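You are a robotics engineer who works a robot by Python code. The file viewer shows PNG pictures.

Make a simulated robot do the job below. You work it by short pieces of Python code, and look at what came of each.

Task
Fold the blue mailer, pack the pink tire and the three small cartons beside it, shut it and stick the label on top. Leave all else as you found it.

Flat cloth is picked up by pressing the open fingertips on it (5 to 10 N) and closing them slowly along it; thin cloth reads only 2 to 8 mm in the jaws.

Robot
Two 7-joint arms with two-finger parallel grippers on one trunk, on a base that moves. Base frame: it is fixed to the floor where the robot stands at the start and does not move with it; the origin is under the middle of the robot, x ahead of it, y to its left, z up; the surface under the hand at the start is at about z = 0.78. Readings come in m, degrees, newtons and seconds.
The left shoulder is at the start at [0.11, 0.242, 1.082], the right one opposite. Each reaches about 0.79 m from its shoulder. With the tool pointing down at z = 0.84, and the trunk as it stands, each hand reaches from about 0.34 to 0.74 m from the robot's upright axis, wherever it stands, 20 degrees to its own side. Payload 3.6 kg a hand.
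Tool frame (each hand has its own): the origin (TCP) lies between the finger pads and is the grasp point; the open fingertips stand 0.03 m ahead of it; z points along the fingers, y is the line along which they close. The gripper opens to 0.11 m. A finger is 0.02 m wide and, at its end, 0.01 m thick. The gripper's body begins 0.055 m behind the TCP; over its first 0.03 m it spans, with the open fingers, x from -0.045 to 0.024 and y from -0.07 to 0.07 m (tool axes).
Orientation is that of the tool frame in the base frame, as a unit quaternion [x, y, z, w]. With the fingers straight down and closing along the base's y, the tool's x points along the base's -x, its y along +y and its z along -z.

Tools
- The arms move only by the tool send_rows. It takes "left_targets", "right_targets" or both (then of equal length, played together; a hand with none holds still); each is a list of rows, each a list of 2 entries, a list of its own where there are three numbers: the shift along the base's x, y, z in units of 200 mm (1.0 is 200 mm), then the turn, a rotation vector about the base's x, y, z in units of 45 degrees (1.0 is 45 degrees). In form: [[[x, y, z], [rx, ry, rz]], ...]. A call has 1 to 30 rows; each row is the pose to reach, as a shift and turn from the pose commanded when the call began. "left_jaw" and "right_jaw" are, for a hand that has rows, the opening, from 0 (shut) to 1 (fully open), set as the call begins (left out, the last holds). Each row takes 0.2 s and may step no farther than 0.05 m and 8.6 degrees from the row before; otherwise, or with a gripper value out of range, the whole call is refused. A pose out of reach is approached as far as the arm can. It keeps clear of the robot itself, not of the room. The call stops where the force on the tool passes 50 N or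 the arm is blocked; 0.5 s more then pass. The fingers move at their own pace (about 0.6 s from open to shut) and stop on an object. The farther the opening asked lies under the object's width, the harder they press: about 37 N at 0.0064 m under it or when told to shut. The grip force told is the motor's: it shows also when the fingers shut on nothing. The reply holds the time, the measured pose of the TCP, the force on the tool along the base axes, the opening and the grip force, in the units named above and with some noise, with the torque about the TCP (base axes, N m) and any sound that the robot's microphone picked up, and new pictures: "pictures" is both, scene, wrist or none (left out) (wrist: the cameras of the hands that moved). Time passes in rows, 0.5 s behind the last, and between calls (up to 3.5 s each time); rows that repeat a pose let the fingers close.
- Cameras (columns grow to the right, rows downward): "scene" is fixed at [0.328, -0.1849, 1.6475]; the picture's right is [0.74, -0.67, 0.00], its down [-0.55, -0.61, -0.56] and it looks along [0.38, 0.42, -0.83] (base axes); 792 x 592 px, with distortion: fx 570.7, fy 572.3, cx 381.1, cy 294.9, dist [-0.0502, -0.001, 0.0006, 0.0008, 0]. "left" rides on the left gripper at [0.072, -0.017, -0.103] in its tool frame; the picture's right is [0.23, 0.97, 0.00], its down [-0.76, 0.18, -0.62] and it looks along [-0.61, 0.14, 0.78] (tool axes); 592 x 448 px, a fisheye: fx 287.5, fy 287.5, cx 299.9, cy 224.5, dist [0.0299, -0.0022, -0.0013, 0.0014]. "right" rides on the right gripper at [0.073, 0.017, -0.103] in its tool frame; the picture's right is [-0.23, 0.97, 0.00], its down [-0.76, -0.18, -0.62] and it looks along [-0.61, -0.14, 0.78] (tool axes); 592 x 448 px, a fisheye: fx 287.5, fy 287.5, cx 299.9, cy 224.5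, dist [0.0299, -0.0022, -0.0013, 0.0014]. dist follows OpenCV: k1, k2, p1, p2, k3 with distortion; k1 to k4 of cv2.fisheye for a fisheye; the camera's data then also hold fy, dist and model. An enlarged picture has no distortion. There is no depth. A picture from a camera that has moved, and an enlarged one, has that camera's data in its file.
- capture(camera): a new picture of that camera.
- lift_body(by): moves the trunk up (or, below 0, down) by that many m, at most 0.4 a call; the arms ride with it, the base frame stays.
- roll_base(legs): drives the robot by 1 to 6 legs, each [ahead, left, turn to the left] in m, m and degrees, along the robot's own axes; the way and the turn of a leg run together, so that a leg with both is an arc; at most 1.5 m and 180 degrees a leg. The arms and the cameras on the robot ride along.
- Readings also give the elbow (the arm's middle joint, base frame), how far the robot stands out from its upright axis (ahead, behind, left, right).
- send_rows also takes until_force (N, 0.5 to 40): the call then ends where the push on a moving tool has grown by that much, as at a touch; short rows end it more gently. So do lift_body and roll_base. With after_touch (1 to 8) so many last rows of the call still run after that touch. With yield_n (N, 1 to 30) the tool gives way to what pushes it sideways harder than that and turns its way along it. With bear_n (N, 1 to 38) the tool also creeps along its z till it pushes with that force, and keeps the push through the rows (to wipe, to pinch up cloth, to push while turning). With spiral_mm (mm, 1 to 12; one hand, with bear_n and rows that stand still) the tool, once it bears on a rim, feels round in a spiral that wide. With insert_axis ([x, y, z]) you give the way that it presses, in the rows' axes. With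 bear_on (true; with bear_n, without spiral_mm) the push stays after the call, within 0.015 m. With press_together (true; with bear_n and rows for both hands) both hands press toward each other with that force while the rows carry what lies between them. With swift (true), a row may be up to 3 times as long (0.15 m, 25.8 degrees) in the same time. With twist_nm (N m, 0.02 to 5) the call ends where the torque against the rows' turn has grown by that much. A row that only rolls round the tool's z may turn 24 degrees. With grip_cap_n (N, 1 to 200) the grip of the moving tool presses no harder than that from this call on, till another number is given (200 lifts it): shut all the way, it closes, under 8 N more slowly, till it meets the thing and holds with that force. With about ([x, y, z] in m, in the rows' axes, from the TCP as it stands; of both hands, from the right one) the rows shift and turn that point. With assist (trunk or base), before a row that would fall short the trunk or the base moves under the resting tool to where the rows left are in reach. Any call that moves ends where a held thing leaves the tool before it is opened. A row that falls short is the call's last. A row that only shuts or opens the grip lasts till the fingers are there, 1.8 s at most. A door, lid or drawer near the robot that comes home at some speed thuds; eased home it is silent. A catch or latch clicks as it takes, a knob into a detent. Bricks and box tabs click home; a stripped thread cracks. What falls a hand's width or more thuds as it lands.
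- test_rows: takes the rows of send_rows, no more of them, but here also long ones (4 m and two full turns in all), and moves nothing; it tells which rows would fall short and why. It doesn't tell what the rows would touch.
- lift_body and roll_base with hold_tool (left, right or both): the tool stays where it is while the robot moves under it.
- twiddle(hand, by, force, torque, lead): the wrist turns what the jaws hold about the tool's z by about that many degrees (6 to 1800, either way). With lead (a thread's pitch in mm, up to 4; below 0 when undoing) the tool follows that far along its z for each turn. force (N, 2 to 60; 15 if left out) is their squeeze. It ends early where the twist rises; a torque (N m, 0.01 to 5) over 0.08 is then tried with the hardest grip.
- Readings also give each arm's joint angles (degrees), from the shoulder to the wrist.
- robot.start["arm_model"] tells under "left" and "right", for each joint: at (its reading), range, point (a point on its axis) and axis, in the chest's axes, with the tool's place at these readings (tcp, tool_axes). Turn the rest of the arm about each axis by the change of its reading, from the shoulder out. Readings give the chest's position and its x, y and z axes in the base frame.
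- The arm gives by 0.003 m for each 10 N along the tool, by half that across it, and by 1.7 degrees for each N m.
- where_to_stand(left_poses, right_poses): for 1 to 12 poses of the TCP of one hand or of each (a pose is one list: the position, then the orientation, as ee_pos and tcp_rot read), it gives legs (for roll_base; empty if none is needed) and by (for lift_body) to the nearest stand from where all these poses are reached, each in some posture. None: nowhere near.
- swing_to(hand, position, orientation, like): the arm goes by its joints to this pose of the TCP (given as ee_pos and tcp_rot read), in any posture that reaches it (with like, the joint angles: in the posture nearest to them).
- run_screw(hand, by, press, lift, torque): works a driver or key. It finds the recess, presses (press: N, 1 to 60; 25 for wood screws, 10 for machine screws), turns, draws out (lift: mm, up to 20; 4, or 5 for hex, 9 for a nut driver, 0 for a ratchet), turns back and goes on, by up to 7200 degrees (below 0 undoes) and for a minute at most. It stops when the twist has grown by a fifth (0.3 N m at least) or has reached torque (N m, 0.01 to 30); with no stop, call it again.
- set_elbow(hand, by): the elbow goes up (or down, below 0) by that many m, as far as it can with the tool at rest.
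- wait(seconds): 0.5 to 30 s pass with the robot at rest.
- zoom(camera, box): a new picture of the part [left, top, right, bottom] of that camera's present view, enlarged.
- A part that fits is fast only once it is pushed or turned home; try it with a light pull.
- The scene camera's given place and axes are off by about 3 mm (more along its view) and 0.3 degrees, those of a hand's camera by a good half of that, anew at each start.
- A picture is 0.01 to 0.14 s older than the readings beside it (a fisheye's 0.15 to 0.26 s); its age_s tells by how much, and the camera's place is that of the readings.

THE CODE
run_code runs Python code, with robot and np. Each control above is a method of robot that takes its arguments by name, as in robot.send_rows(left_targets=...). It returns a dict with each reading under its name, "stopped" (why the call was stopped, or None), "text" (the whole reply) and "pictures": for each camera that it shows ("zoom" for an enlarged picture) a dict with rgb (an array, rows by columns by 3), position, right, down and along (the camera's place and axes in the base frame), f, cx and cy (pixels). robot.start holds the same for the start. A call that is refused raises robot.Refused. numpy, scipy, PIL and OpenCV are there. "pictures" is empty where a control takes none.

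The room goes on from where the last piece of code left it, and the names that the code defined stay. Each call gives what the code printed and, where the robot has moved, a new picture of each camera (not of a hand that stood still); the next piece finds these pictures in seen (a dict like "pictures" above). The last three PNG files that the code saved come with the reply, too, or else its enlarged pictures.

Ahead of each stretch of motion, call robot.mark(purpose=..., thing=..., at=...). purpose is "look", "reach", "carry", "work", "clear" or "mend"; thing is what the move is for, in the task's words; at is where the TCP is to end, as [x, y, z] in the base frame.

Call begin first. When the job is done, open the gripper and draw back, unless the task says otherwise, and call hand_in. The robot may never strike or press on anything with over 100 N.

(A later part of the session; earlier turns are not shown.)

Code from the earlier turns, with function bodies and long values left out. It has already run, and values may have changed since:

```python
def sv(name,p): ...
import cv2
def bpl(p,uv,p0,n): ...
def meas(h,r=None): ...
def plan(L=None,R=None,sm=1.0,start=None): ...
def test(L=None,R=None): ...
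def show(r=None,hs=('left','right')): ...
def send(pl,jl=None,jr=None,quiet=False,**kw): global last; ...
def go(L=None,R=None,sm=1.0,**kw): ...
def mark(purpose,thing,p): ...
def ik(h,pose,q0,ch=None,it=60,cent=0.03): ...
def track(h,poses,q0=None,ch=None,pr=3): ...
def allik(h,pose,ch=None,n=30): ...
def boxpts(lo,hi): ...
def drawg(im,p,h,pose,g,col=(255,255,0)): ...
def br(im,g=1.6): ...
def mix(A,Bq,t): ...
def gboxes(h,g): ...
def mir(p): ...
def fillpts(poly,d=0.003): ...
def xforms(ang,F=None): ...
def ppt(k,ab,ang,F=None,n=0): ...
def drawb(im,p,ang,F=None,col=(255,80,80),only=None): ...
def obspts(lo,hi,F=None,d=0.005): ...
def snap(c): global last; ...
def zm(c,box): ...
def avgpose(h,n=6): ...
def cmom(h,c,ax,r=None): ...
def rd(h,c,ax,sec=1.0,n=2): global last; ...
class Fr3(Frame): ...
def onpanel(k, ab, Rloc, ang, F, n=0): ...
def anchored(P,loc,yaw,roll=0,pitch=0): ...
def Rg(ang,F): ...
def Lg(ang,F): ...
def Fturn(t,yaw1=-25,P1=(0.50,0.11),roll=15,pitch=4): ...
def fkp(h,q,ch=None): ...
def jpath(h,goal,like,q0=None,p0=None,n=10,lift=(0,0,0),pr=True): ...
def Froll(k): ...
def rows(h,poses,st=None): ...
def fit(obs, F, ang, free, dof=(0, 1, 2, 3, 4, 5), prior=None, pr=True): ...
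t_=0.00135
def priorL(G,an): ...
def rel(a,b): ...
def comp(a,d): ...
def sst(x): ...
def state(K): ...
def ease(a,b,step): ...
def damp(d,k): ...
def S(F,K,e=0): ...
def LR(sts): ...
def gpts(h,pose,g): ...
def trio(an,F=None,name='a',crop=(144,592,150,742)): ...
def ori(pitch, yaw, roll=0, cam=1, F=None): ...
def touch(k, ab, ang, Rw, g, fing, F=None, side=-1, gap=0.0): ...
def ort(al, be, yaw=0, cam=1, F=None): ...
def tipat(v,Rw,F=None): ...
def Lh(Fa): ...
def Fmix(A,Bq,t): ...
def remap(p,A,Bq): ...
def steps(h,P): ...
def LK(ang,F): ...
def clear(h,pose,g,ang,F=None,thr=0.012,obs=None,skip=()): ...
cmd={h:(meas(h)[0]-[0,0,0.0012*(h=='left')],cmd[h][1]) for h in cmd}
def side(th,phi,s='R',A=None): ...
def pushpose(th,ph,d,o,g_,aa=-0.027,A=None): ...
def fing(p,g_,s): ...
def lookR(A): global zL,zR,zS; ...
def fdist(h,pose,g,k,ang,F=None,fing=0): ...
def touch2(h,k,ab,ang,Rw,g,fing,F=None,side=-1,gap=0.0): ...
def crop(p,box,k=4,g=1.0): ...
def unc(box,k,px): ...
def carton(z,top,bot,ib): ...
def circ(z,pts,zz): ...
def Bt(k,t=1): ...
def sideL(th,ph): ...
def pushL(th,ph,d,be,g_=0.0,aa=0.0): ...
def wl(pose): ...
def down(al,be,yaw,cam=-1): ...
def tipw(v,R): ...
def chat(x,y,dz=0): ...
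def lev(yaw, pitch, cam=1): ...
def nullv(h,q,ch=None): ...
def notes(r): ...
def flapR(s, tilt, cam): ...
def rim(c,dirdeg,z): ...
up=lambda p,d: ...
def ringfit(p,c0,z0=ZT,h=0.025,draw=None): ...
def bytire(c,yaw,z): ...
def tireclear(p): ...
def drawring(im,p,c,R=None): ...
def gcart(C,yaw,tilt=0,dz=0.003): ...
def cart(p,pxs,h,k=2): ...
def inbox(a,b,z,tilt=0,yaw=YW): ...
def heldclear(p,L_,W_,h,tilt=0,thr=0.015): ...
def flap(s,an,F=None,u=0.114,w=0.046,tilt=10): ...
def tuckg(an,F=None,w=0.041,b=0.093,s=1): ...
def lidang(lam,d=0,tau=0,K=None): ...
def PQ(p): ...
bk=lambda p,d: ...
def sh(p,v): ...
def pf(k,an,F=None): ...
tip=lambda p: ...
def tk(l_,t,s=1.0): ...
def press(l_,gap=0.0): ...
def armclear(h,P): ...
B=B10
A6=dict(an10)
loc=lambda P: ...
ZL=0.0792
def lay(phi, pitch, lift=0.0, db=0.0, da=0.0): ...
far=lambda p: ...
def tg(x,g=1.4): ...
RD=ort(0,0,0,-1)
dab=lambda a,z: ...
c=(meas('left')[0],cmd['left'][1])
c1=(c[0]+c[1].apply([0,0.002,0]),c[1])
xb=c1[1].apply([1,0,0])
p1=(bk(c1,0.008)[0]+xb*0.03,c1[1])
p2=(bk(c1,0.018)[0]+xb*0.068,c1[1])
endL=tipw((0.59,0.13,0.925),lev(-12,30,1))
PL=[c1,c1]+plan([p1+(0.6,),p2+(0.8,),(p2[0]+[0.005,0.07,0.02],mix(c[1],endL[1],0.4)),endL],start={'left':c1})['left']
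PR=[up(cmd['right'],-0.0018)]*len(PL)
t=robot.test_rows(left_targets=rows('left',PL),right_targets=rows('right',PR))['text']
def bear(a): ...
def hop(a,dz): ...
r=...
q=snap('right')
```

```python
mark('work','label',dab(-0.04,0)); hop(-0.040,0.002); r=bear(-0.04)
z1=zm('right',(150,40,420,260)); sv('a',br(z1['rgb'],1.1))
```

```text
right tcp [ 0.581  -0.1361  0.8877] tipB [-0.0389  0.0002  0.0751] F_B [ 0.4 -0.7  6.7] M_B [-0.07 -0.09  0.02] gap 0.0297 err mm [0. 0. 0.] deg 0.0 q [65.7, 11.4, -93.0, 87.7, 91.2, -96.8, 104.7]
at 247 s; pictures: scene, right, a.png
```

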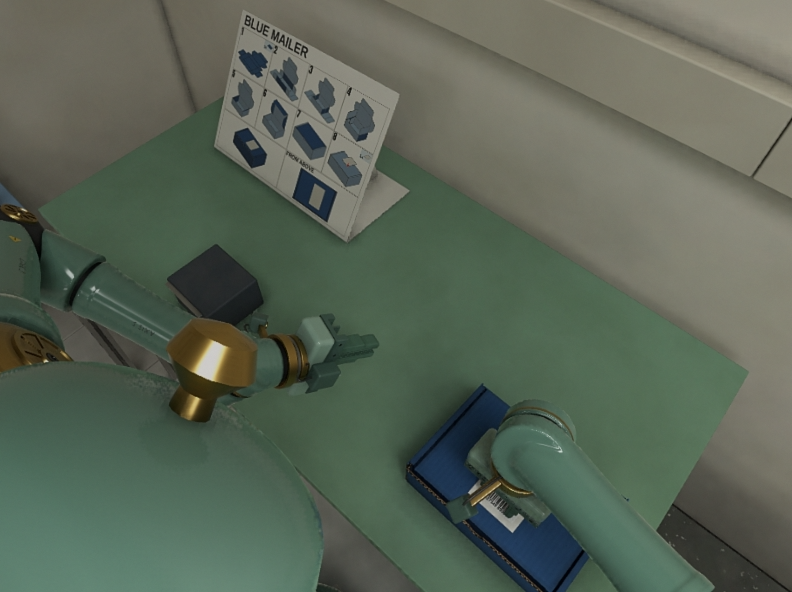

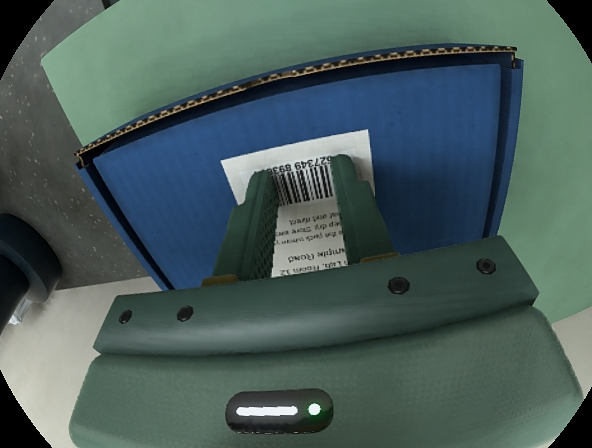

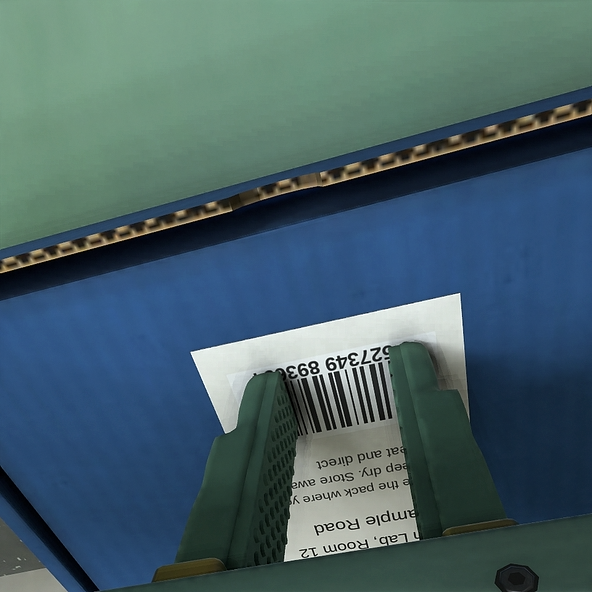

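```python
qb=snap('right'); zb_=zm('right',(190,40,410,200))
c=cmd['right']; P=[sh(c,[-d,0,0]) for d in (0.002,0.005,0.008)]
mark('work','label',P[-1]); r=send({'right':P},bear_n=5)
za_=zm('right',(190,40,410,200)); sv('a',np.vstack([br(zb_['rgb'],1.2),br(za_['rgb'],1.2)])); print(za_['rgb'].shape)
```

```text
right tcp [ 0.5734 -0.1375  0.8876] tipB [-0.0465 -0.0007  0.075 ] F_B [0.7 0.3 3.6] M_B [-0.03 -0.12  0.03] gap 0.0297 err mm [0. 0. 0.] deg 0.0 q [65.6, 11.8, -93.5, 89.6, 90.8, -97.0, 106.3]
(592, 592, 3)
at 248 s; pictures: scene, right, a.png
```

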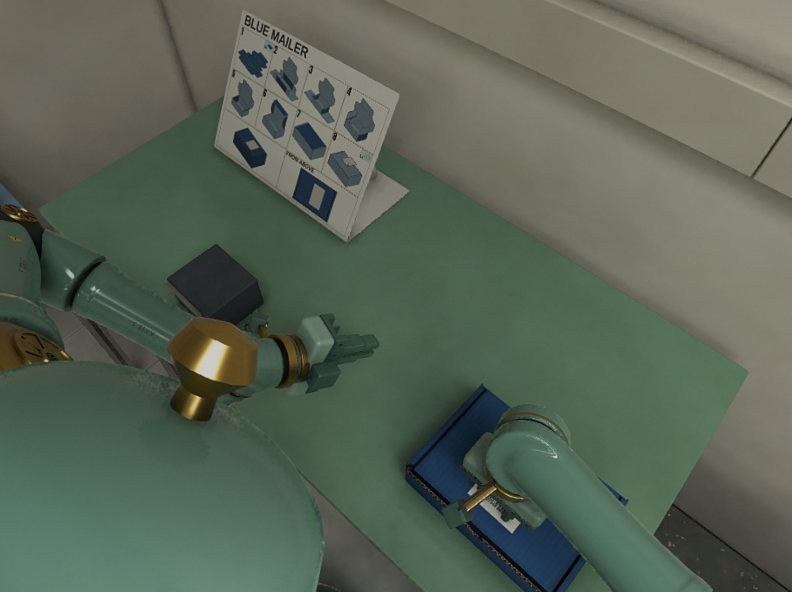

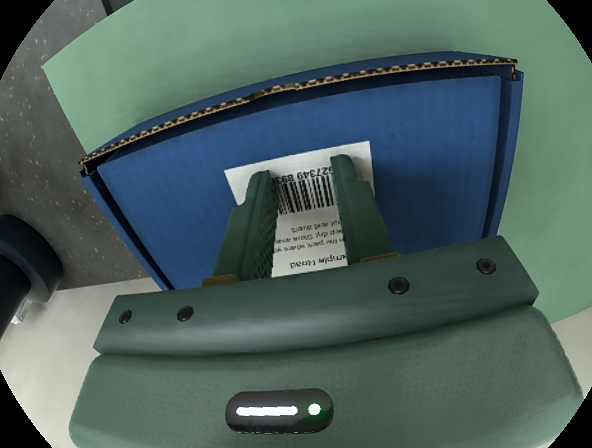

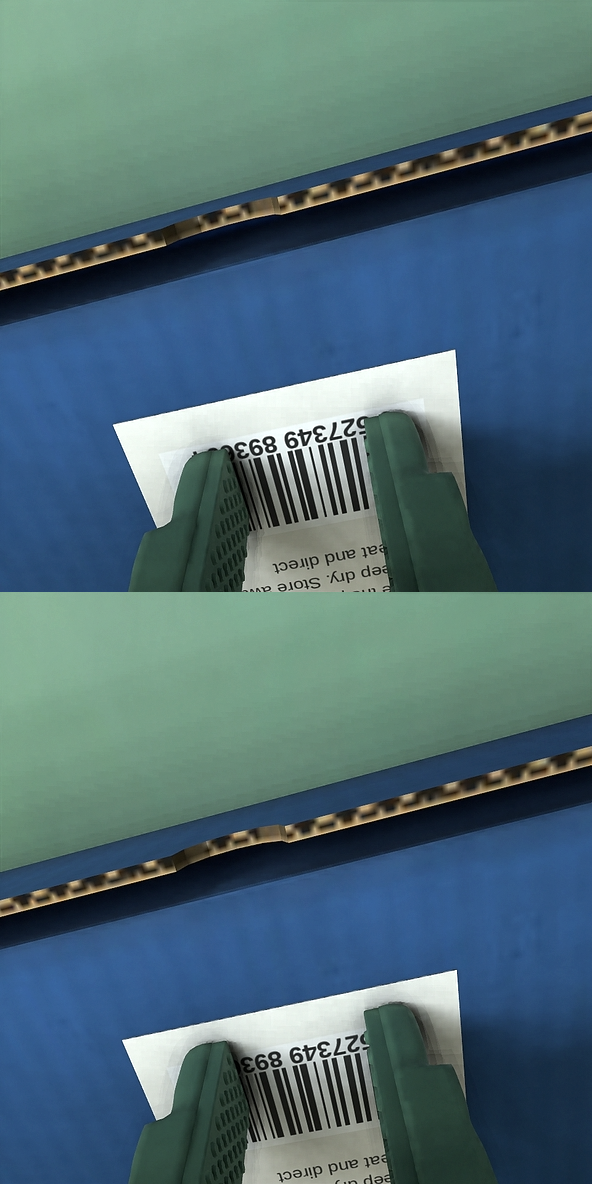

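```python
c=(meas('right')[0],RD); cmd['right']=c
P=[sh(c,[d,0,0.003*d/0.09]) for d in ease(0,0.090,0.013)]
mark('work','label',P[-1]); r=send({'right':P},bear_n=6,jr=0.044)
q=snap('right'); sv('c',cv2.resize(tg(q,1.1),None,fx=1.6,fy=1.6))
```

```text
right tcp [ 0.6617 -0.13    0.8883] tipB [0.0419 0.0006 0.0757] F_B [-2.4 -1.1  6.4] M_B [0.02 0.04 0.02] gap 0.044 err mm [0. 0. 0.] deg 0.0 q [67.1, 3.7, -87.9, 64.2, 93.5, -94.2, 86.7]
at 250 s; pictures: scene, right, c.png
```

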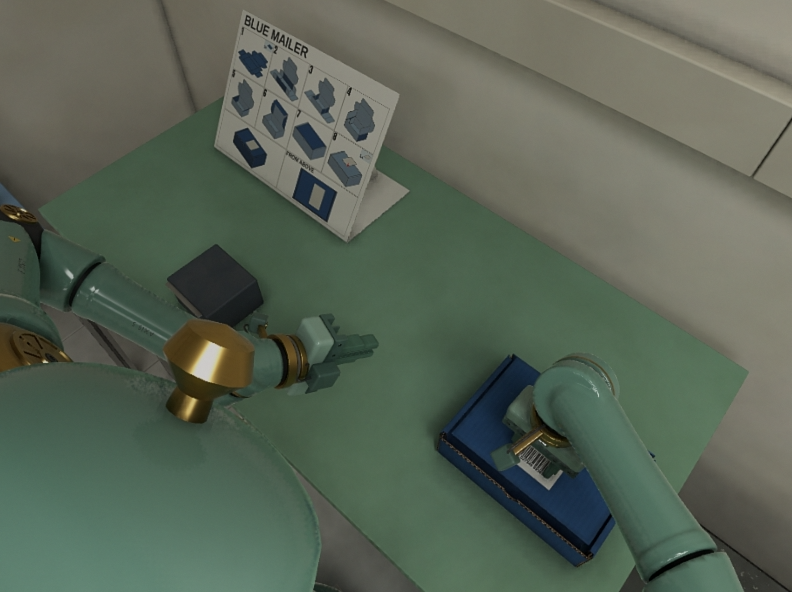

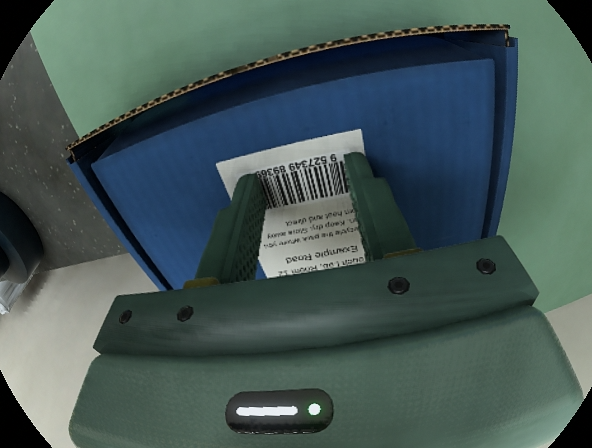

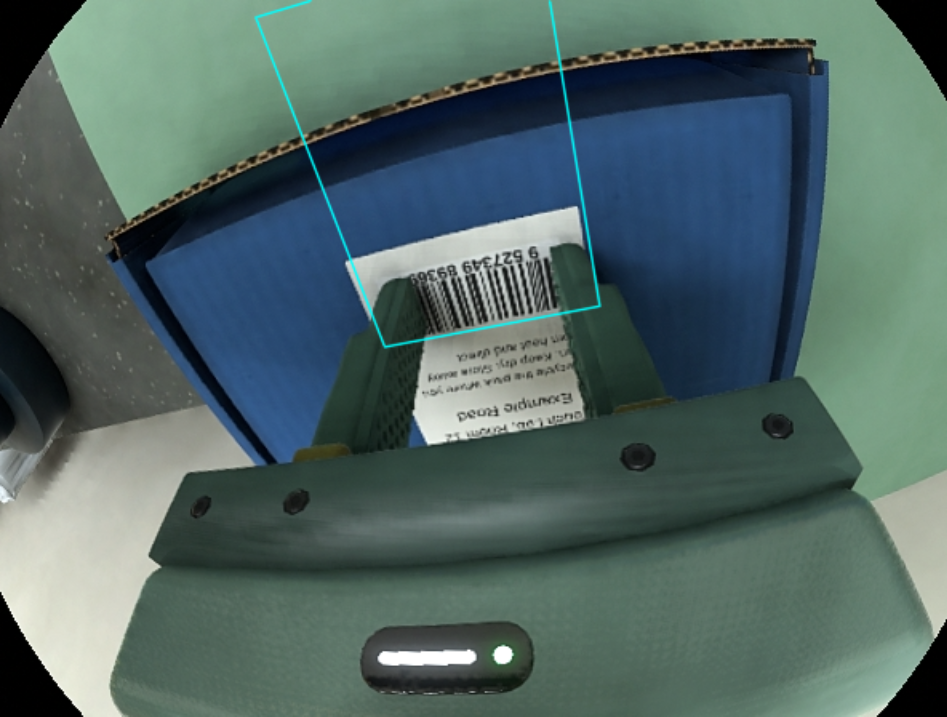

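```python
zs=zm('scene',(420,340,680,580)); sv('a',br(zs['rgb'],2.0))
z1=zm('right',(55,115,135,195)); z2=zm('right',(455,10,535,90)); sv('b',np.hstack([br(z1['rgb'],2.4),br(z2['rgb'],2.4)]))
z3=zm('scene',(485,345,545,400)); z4=zm('scene',(615,430,675,485)); sv('c',np.hstack([br(z3['rgb'],2.2),br(z4['rgb'],2.2)])); print(z3['rgb'].shape)
```

```text
(588, 792, 3)
at 250 s; pictures: a.png, b.png, c.png
```

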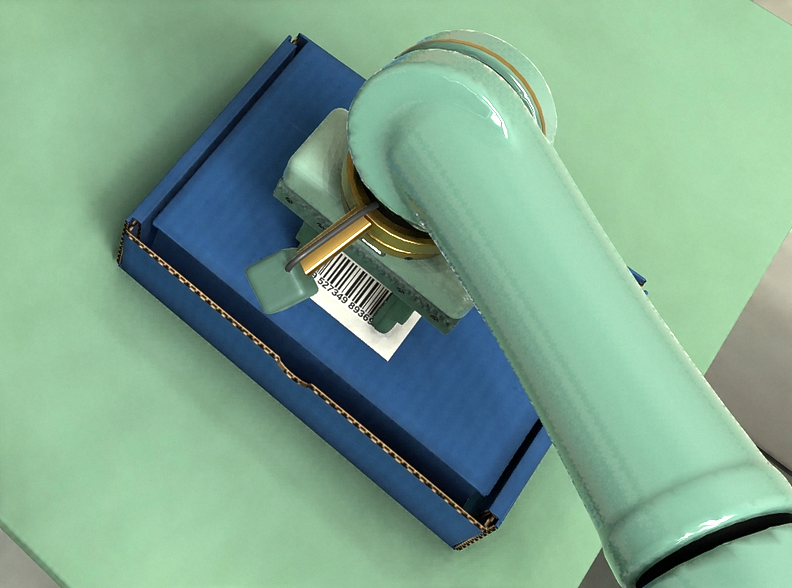

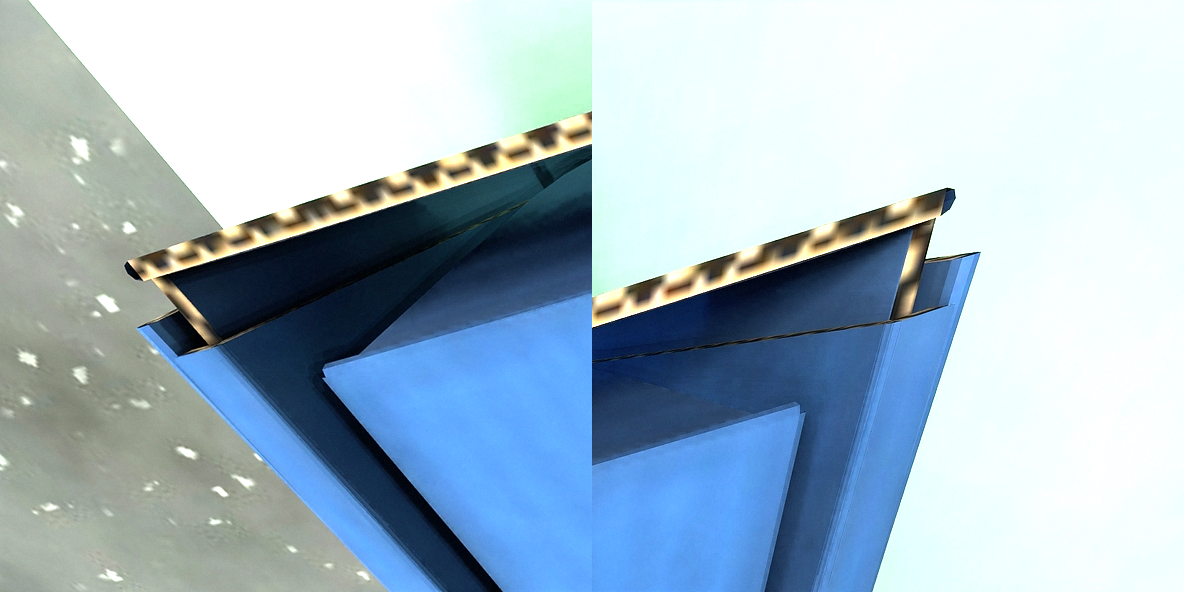

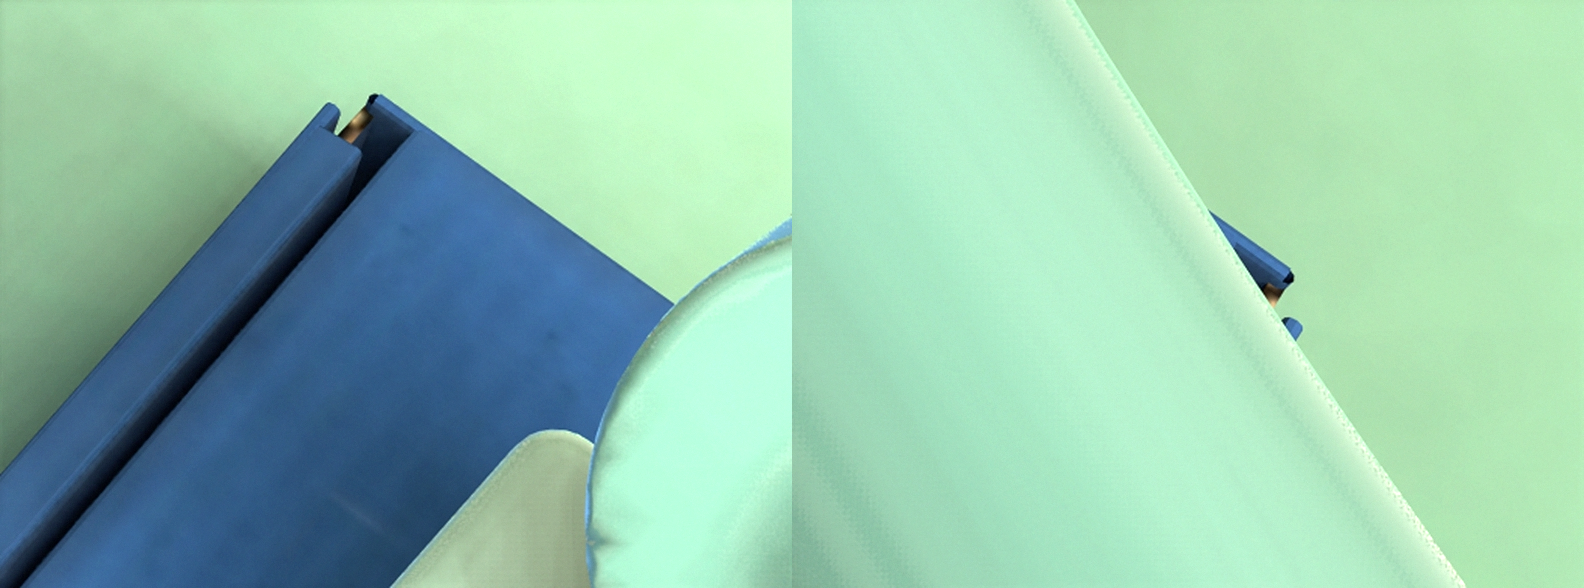

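```python
c=(meas('right')[0],RD); cmd['right']=c
P=[sh(c,[-d,0,-0.03*d]) for d in (0.002,0.005,0.008,0.011,0.013)]
mark('mend','blue mailer lid',P[-1]); r=send({'right':P},bear_n=7)
zs=zm('scene',(420,340,680,580)); sv('a',br(zs['rgb'],2.0))
z3=zm('scene',(480,350,540,405)); z4=zm('scene',(420,420,480,475)); sv('c',np.hstack([br(z3['rgb'],2.2),br(z4['rgb'],2.2)]))
```

```text
right tcp [ 0.6509 -0.1321  0.8875] tipB [ 0.0313 -0.0007  0.0749] F_B [3.1 0.5 7.1] M_B [-0.02 -0.16  0.03] gap 0.044 err mm [0. 0. 0.] deg 0.0 q [66.8, 5.2, -88.6, 68.4, 92.6, -94.4, 89.7]
at 251 s; pictures: scene, right, a.png, c.png
```

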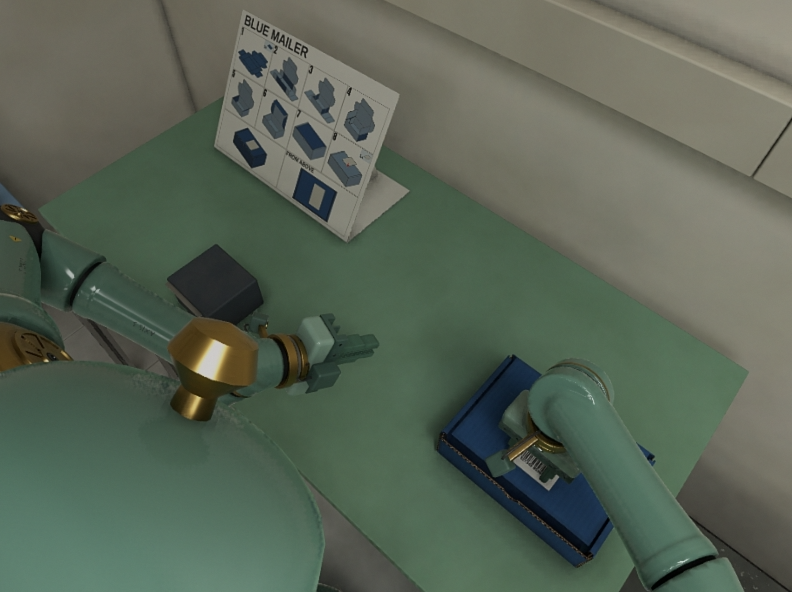

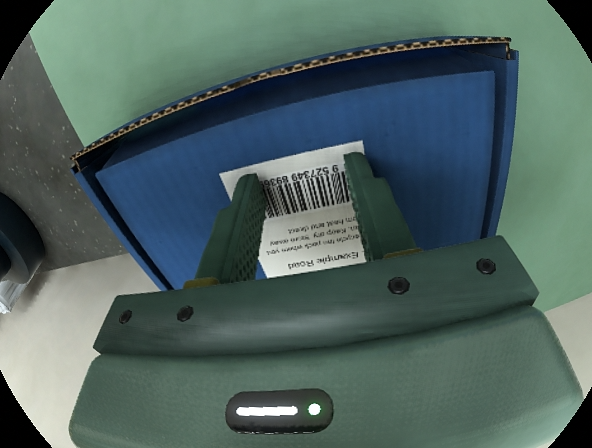

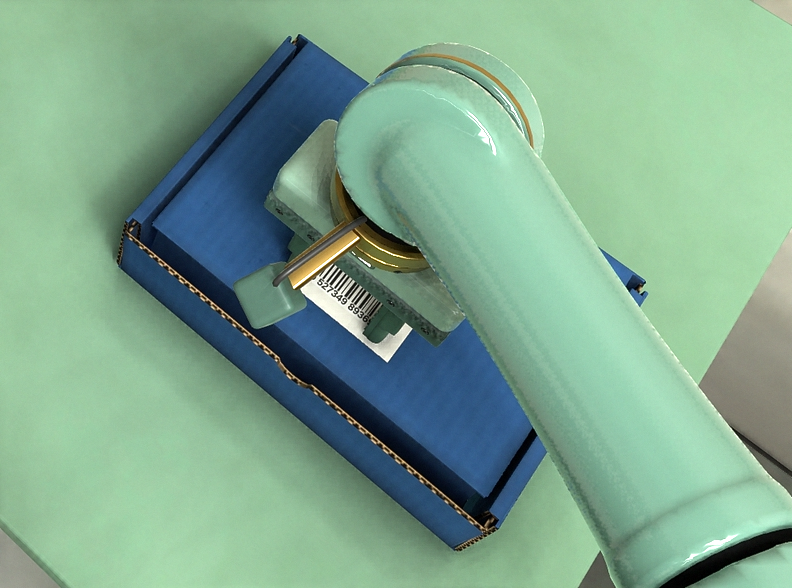

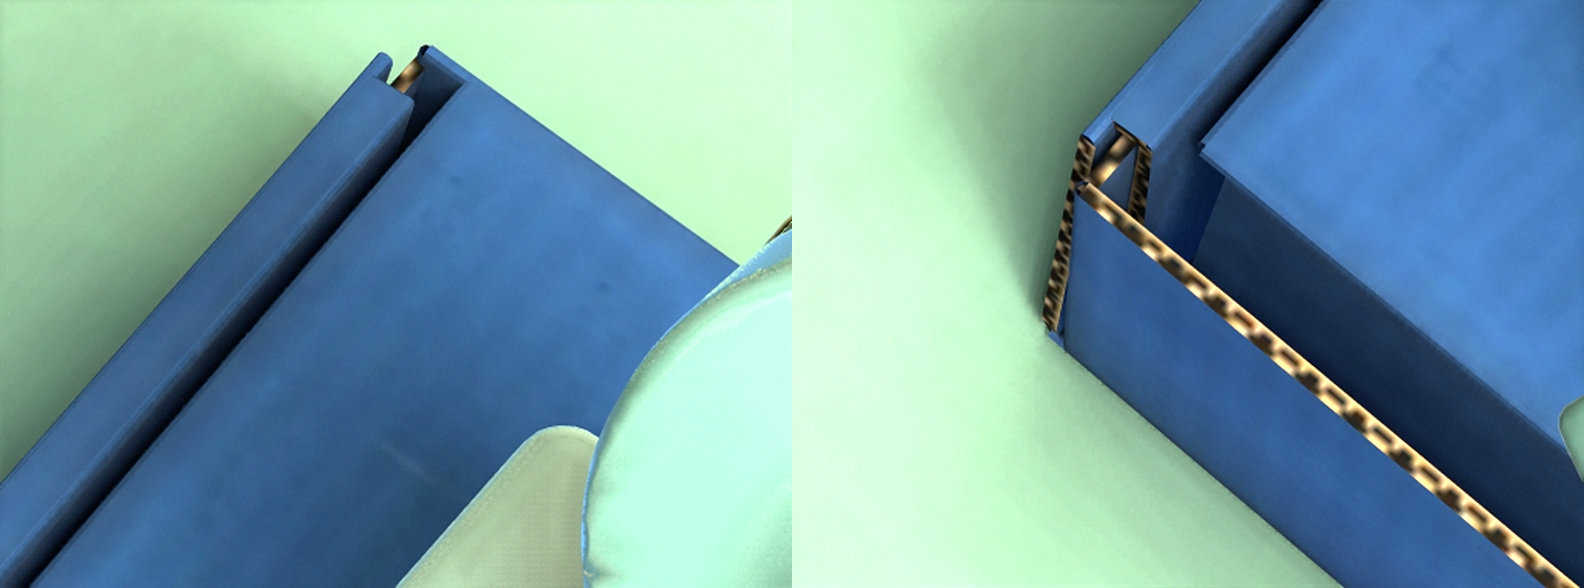

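```python
c=(meas('right')[0],RD); cmd['right']=c
e1=tipw((0.66,-0.30,0.98),RD)
mark('clear','blue mailer',e1); r=go(None,[up(c,0.02)+(0.5,),(c[0]+[0.003,-0.04,0.08],RD),e1])
zs=zm('scene',(425,340,675,580)); sv('a',br(zs['rgb'],1.9))
```

```text
right tcp [ 0.6587 -0.3001  1.0094] tipB [ 0.0271 -0.1688  0.1968] F_B [-0.5  0.5  0.1] M_B [0.01 0.01 0.  ] gap 0.0441 err mm [-1.3 -0.1 -0.6] deg 0.4 q [78.3, 35.7, -83.9, 96.1, 110.6, -106.5, 89.6]
at 253 s; pictures: scene, right, a.png
```

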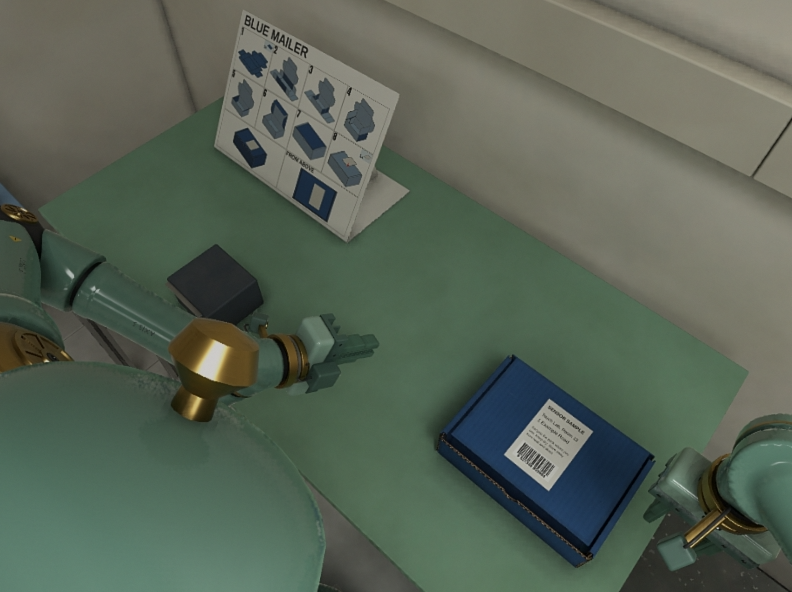

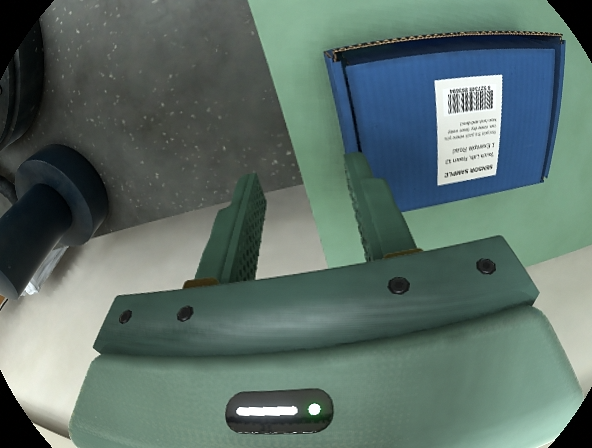

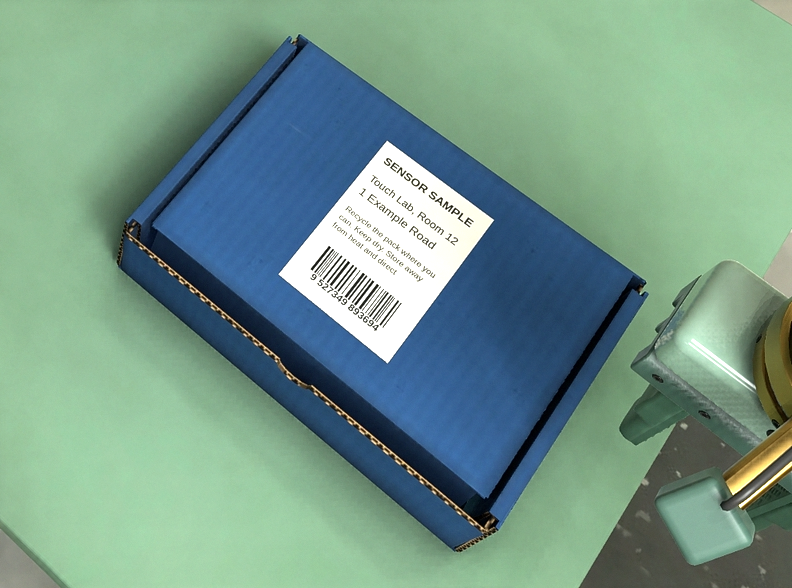

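```python
zr=zm('right',(315,20,575,220)); sv('a',br(zr['rgb'],1.9))
zr1=zm('right',(318,30,378,90)); zr2=zm('right',(520,15,580,75)); sv('b',np.hstack([br(zr1['rgb'],2.4),br(zr2['rgb'],2.4)]))
z5=zm('scene',(560,525,620,575)); zr3=zm('right',(520,155,570,205)); sv('c',np.hstack([br(z5['rgb'],2.4),br(zr3['rgb'],2.4)[:588]]))
```

```text
at 253 s; pictures: a.png, b.png, c.png
```

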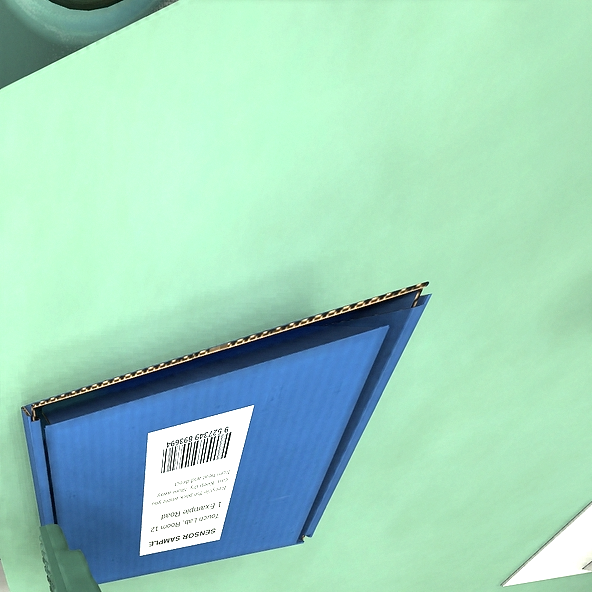

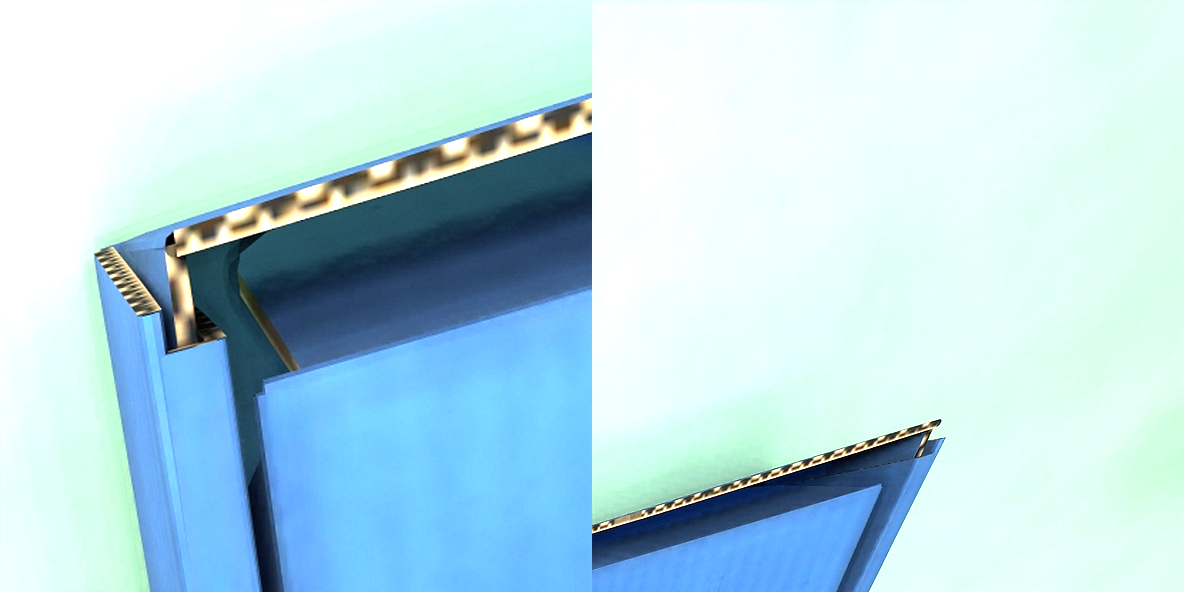

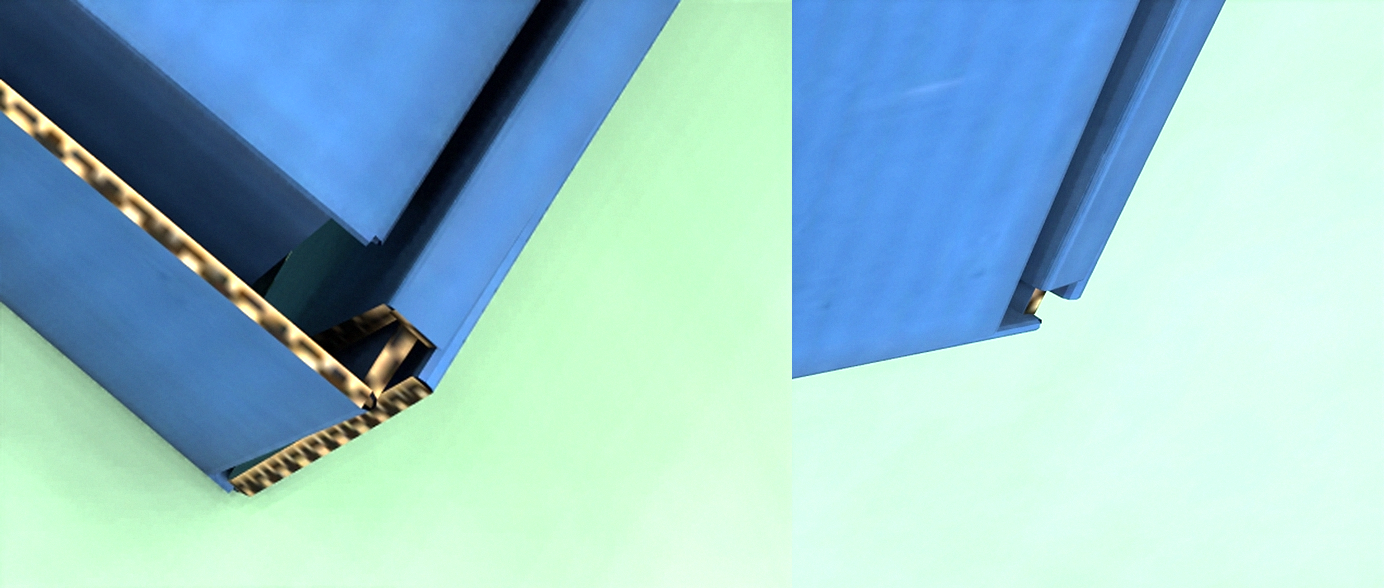

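```python
obs=[(zs,'oL',(0.0852,0.2045,-t_),(291,36)),(zs,'oR',(0.0852,-0.2045,-t_),(648,293)),(zs,'base',(-0.0856,0.1268,-t_),(118,263)),(zs,'oL',(-0.0852,0.2045,-t_),(127,222)),
 (zs,'lid',(0.3272,0.1155,-t_),(153,225)),(zs,'lid',(0.162,0.123,-t_),(300,34)),(zs,'lid',(0.162,-0.123,-t_),(644,282)),(zs,'F',(-0.1617,0.123,0),(127,233)),
 (z5,'lid',(0.3272,-0.1155,-t_),(373,240)),(z5,'oR',(-0.0852,-0.2038,-t_),(434,390)),(z5,'F',(-0.1617,-0.123,0),(367,402)),(z5,'base',(-0.0852,-0.1268,-t_),(247,497)),(z5,'sR',(-0.081,-0.2103,-t_),(396,315)),
 (zr1,'lid',(0.3272,-0.1155,-t_),(264,383)),(zr1,'oR',(-0.0852,-0.2038,-t_),(143,317)),(zr1,'F',(-0.1617,-0.123,0),(177,244)),(zr1,'sR',(-0.081,-0.2103,-t_),(218,339)),(zr1,'base',(-0.0852,-0.1268,-t_),(95,254)),
 (zr2,'lid',(0.3272,0.1155,-t_),(288,485)),(zr2,'oL',(-0.0852,0.2038,-t_),(353,437)),(zr2,'F',(-0.1617,0.123,0),(344,423)),
 (zr3,'oL',(0.0852,0.2038,-t_),(287,297)),(zr3,'lid',(0.162,0.123,-t_),(245,326))]
B11,an11=fit(obs,Fr3(B.o+[0.08,0.005,0],B.R),dict(A6,K=87,F=85,lid=95),['F','K','lid'],dof=(0,1,2,5))
print('lam',180-an11['K']-an11['lid'],'lid front top',B11.inv(ppt('lid',(0.3272,0),an11,B11,-t_)),'F top inner',B11.inv(ppt('F',(-0.1617,0),an11,B11,t_)))
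LC=[B11.inv(bpl(zs,x,ppt('lid',(0.25,0),an11,B11,-t_),xforms(an11,B11)['lid'][0][:,2])) for x in ((278,274),(387,141),(494,220),(387,363))]; print(np.round(LC,4),np.mean(LC,0),B11.inv(ppt('lid',(0.2446,0),an11,B11,-t_)))
```

```text
o [ 0.6883 -0.1317  0.7822] ypr [5.5 0.  0. ] {'F': 84.9, 'K': 85.5, 'oR': 90.0, 'sR': 90.0, 'iR': 90.0, 'eFR': 90.0, 'eKR': 90.0, 'eKL': 90.0, 'eFL': 90.0, 'oL': 90.0, 'sL': 90.0, 'iL': 90.0, 'lid': 96.5, 'dL': 90.0, 'dR': 90.0, 'tuck': 90.0} res [0.7 0.4 2.5 0.9 1.2 0.5 1.4 1.1 1.1 0.5 0.6 1.6 1.3 1.3 0.3 0.9 0.6 0.6 0.2 1.2 0.8 0.9 0.6]
lam -2.0478681937505314 lid front top [-0.0748 -0.      0.0729] F top inner [-0.0899  0.      0.0772]
[[-0.0489  0.0405  0.0738]
 [ 0.0649  0.039   0.0779]
 [ 0.0643 -0.0371  0.0779]
 [-0.0496 -0.0358  0.0738]] [0.0077 0.0016 0.0759] [0.0077 0.     0.0759]
at 253 s; pictures: none, as the robot has not moved
```

```python
B=B11; A7=dict(an11,tuck=80)
for h in cmd: cmd[h]=(meas(h)[0],cmd[h][1])
BB=-0.035
RL=lev(5.5,35,1); bl=touch2('left','F',(-0.0843-0.028,BB),A7,RL,0.008,0,B,-1,0.003)
RR_=ort(28,0,0,-1)
def rback(a): return tipat((a,BB,0.064),RR_)
for a in (0.125,0.118,0.112,0.108): print(a,clear('right',rback(a),0.044,A7,thr=0.03))
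print(B.inv(tip(bl)),clear('left',bl,0.008,A7,thr=0.02))
Lw=[tipat((-0.125,0.16,0.10),mix(cmd['left'][1],RL,0.5)),sh(bl,[-0.018,0.04,0.02]),sh(bl,[-0.010,0,0.003])+(0.8,),bl+(0.35,)]
Rw=[tipat((0.07,-0.09,0.15),mix(cmd['right'][1],RR_,0.7)),tipat((0.122,BB,0.105),RR_),rback(0.120)+(0.5,)]
pl=plan(Lw,Rw); print(len(pl['left']))
for h,g_ in (('left',0.008),('right',0.044)): print(h,[(i,clear(h,p,g_,A7,thr=0.012)) for i,p in enumerate(pl[h]) if clear(h,p,g_,A7,thr=0.012)])
test(pl['left']+[bl],pl['right']+[rback(0.095)])
```

```text
0.125 {'K': 'tip+ 14', 'lid': 'tip- 14'}
0.118 {'K': 'tip+ 8', 'lid': 'tip- 8'}
0.112 {'K': 'tip+ 3', 'lid': 'tip- 3'}
0.108 {'K': 'tip+ -1', 'lid': 'tip- -1'}
[-0.1001 -0.035   0.0267] {'F': 'tip+ 4', 'tuck': 'tip+ 13', 'table': 'tip- 17'}
11
left [(9, {'F': 'tip+ 10'}), (10, {'F': 'tip+ 4'})]
right [(10, {'K': 'tip+ 10', 'lid': 'tip- 10'})]
every row is in reach
at 253 s; pictures: scene
```

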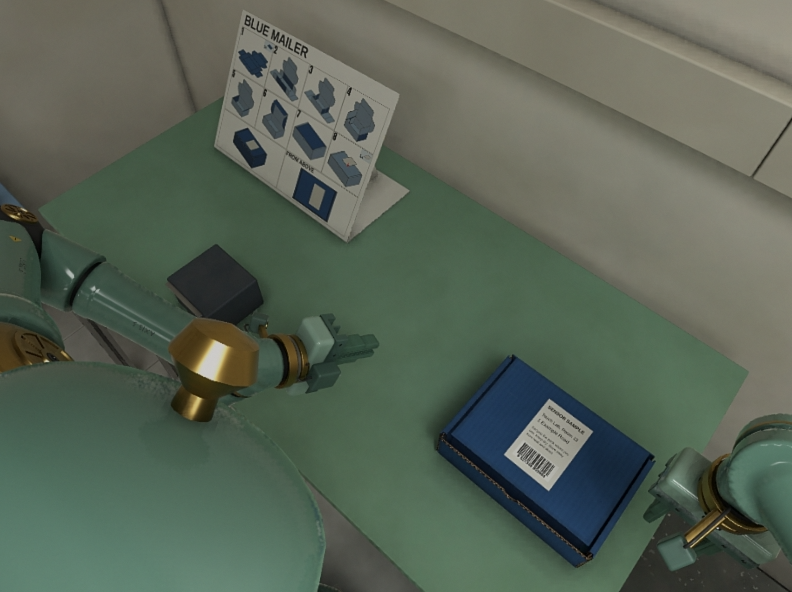

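```python
mark('mend','blue mailer back wall',rback(0.098)); r=send(pl)
if not r['stopped'] and all(np.linalg.norm(r[h+'_ft_force'])<3 for h in cmd):
    cmd['right']=(meas('right')[0],cmd['right'][1])
    r=send({'right':[rback(a) for a in (0.113,0.108,0.104,0.100,0.097,0.094)]},until_force=8); show(hs=('left',))
zs=zm('scene',(425,340,675,580)); z3=zm('scene',(480,350,540,405)); z4=zm('scene',(420,420,480,475))
sv('a',br(zs['rgb'],1.9)); sv('c',np.hstack([br(z3['rgb'],2.2),br(z4['rgb'],2.2)]))
```

```text
left tcp [ 0.5638 -0.1831  0.8257] tipB [-0.1042 -0.0394  0.0262] F_B [-0.9  0.7  0.8] M_B [0.04 0.02 0.03] gap 0.0081 err mm [-3.7 -4.6 -0.4] deg 0.4 q [19.4, -1.0, -74.6, 79.8, -13.0, -92.4, 24.8]
right tcp [ 0.7958 -0.1537  0.8722] tipB [ 0.1192 -0.0322  0.0636] F_B [-0.3 -0.4 -0.9] M_B [-0.02  0.   -0.01] gap 0.0441 err mm [-1.2  2.8 -0.5] deg 0.5 q [64.9, -0.4, -85.5, 44.6, 59.0, -62.3, 69.9]
  >> stopped in row 5 (right hand): the force on the tool changed by as much as was asked; the commanded pose now lies on the row's line, as far along as the tool got
STOPPED stopped in row 5 (right hand): the force on the tool changed by as much as was asked; the commanded pose now lies on the row's line, as far along as the tool got
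right tcp [ 0.7821 -0.1615  0.8744] tipB [ 0.1048 -0.0386  0.0658] F_B [ 0.9  0.2 -0.6] M_B [ 0.02  0.01 -0.02] gap 0.0441 err mm [0. 0. 0.] deg 0.0 q [64.0, 3.8, -85.6, 53.0, 57.6, -65.8, 74.9]
left tcp [ 0.5634 -0.1831  0.826 ] tipB [-0.1047 -0.0394  0.0265] F_B [-0.6  0.5  0.7] M_B [0.02 0.01 0.01] gap 0.008 err mm [-4.1 -4.6 -0.1] deg 0.5 q [19.4, -1.0, -74.6, 80.0, -13.0, -92.4, 24.8]
at 257 s; pictures: scene, right, left, a.png, c.png
```

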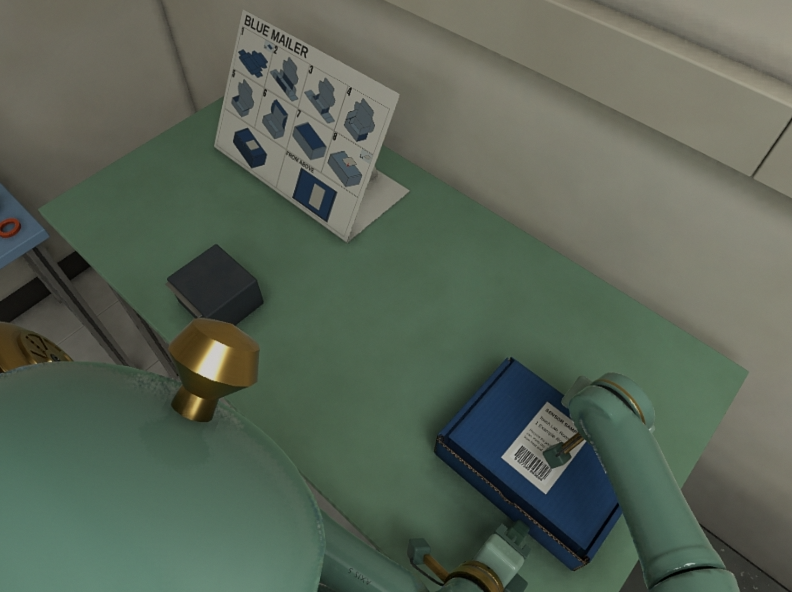

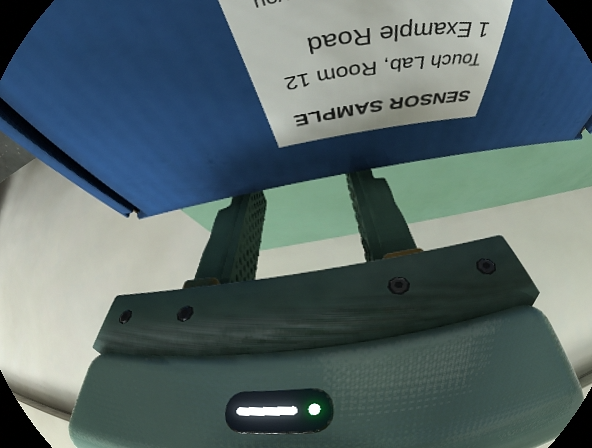

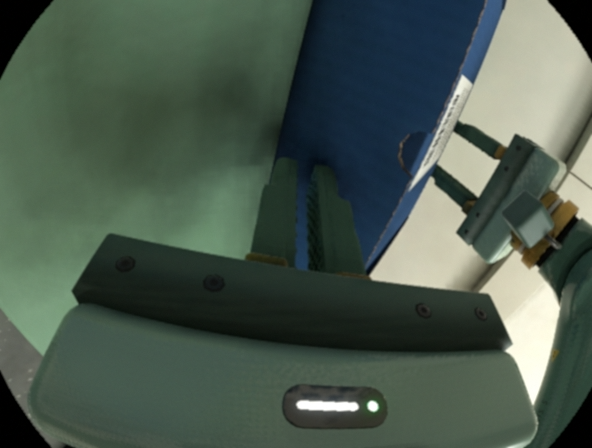

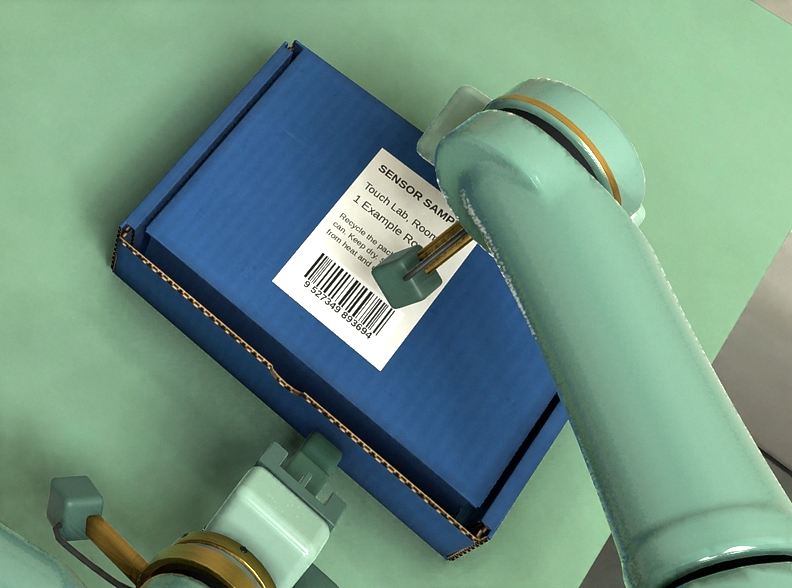

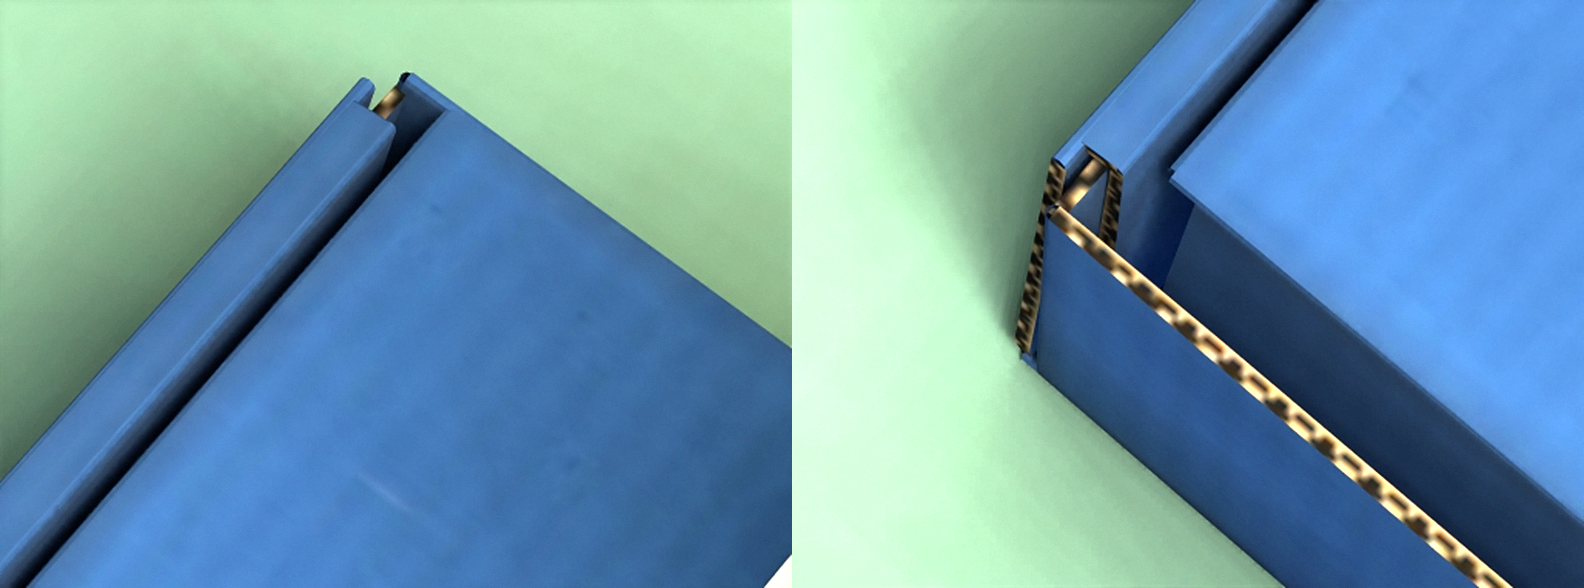

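```python
c=cmd['right']
mark('mend','blue mailer back wall',sh(c,[-0.011,0,0]))
r=send({'right':[sh(c,[-d,0,0]) for d in (0.003,0.006,0.0085,0.011)]},until_force=15); show(hs=('left',))
z3=zm('scene',(480,350,540,405)); z4=zm('scene',(420,420,480,475))
sv('c',np.hstack([br(z3['rgb'],2.2),br(z4['rgb'],2.2)]))
```

```text
right tcp [ 0.7739 -0.161   0.8732] tipB [ 0.0968 -0.0373  0.0646] F_B [ 5.2 -1.3  2.9] M_B [-0.01 -0.06  0.03] gap 0.0442 err mm [ 2.7  1.6 -1.2] deg 0.3 q [63.5, 5.2, -85.8, 56.6, 56.4, -67.3, 77.5]
left tcp [ 0.5619 -0.1825  0.8263] tipB [-0.1061 -0.0387  0.0268] F_B [-3.3  1.2  0.8] M_B [0.   0.03 0.  ] gap 0.0077 err mm [-5.6 -4.   0.2] deg 0.5 q [19.2, -0.9, -74.6, 80.1, -13.0, -92.5, 24.8]
at 259 s; pictures: scene, right, c.png
```

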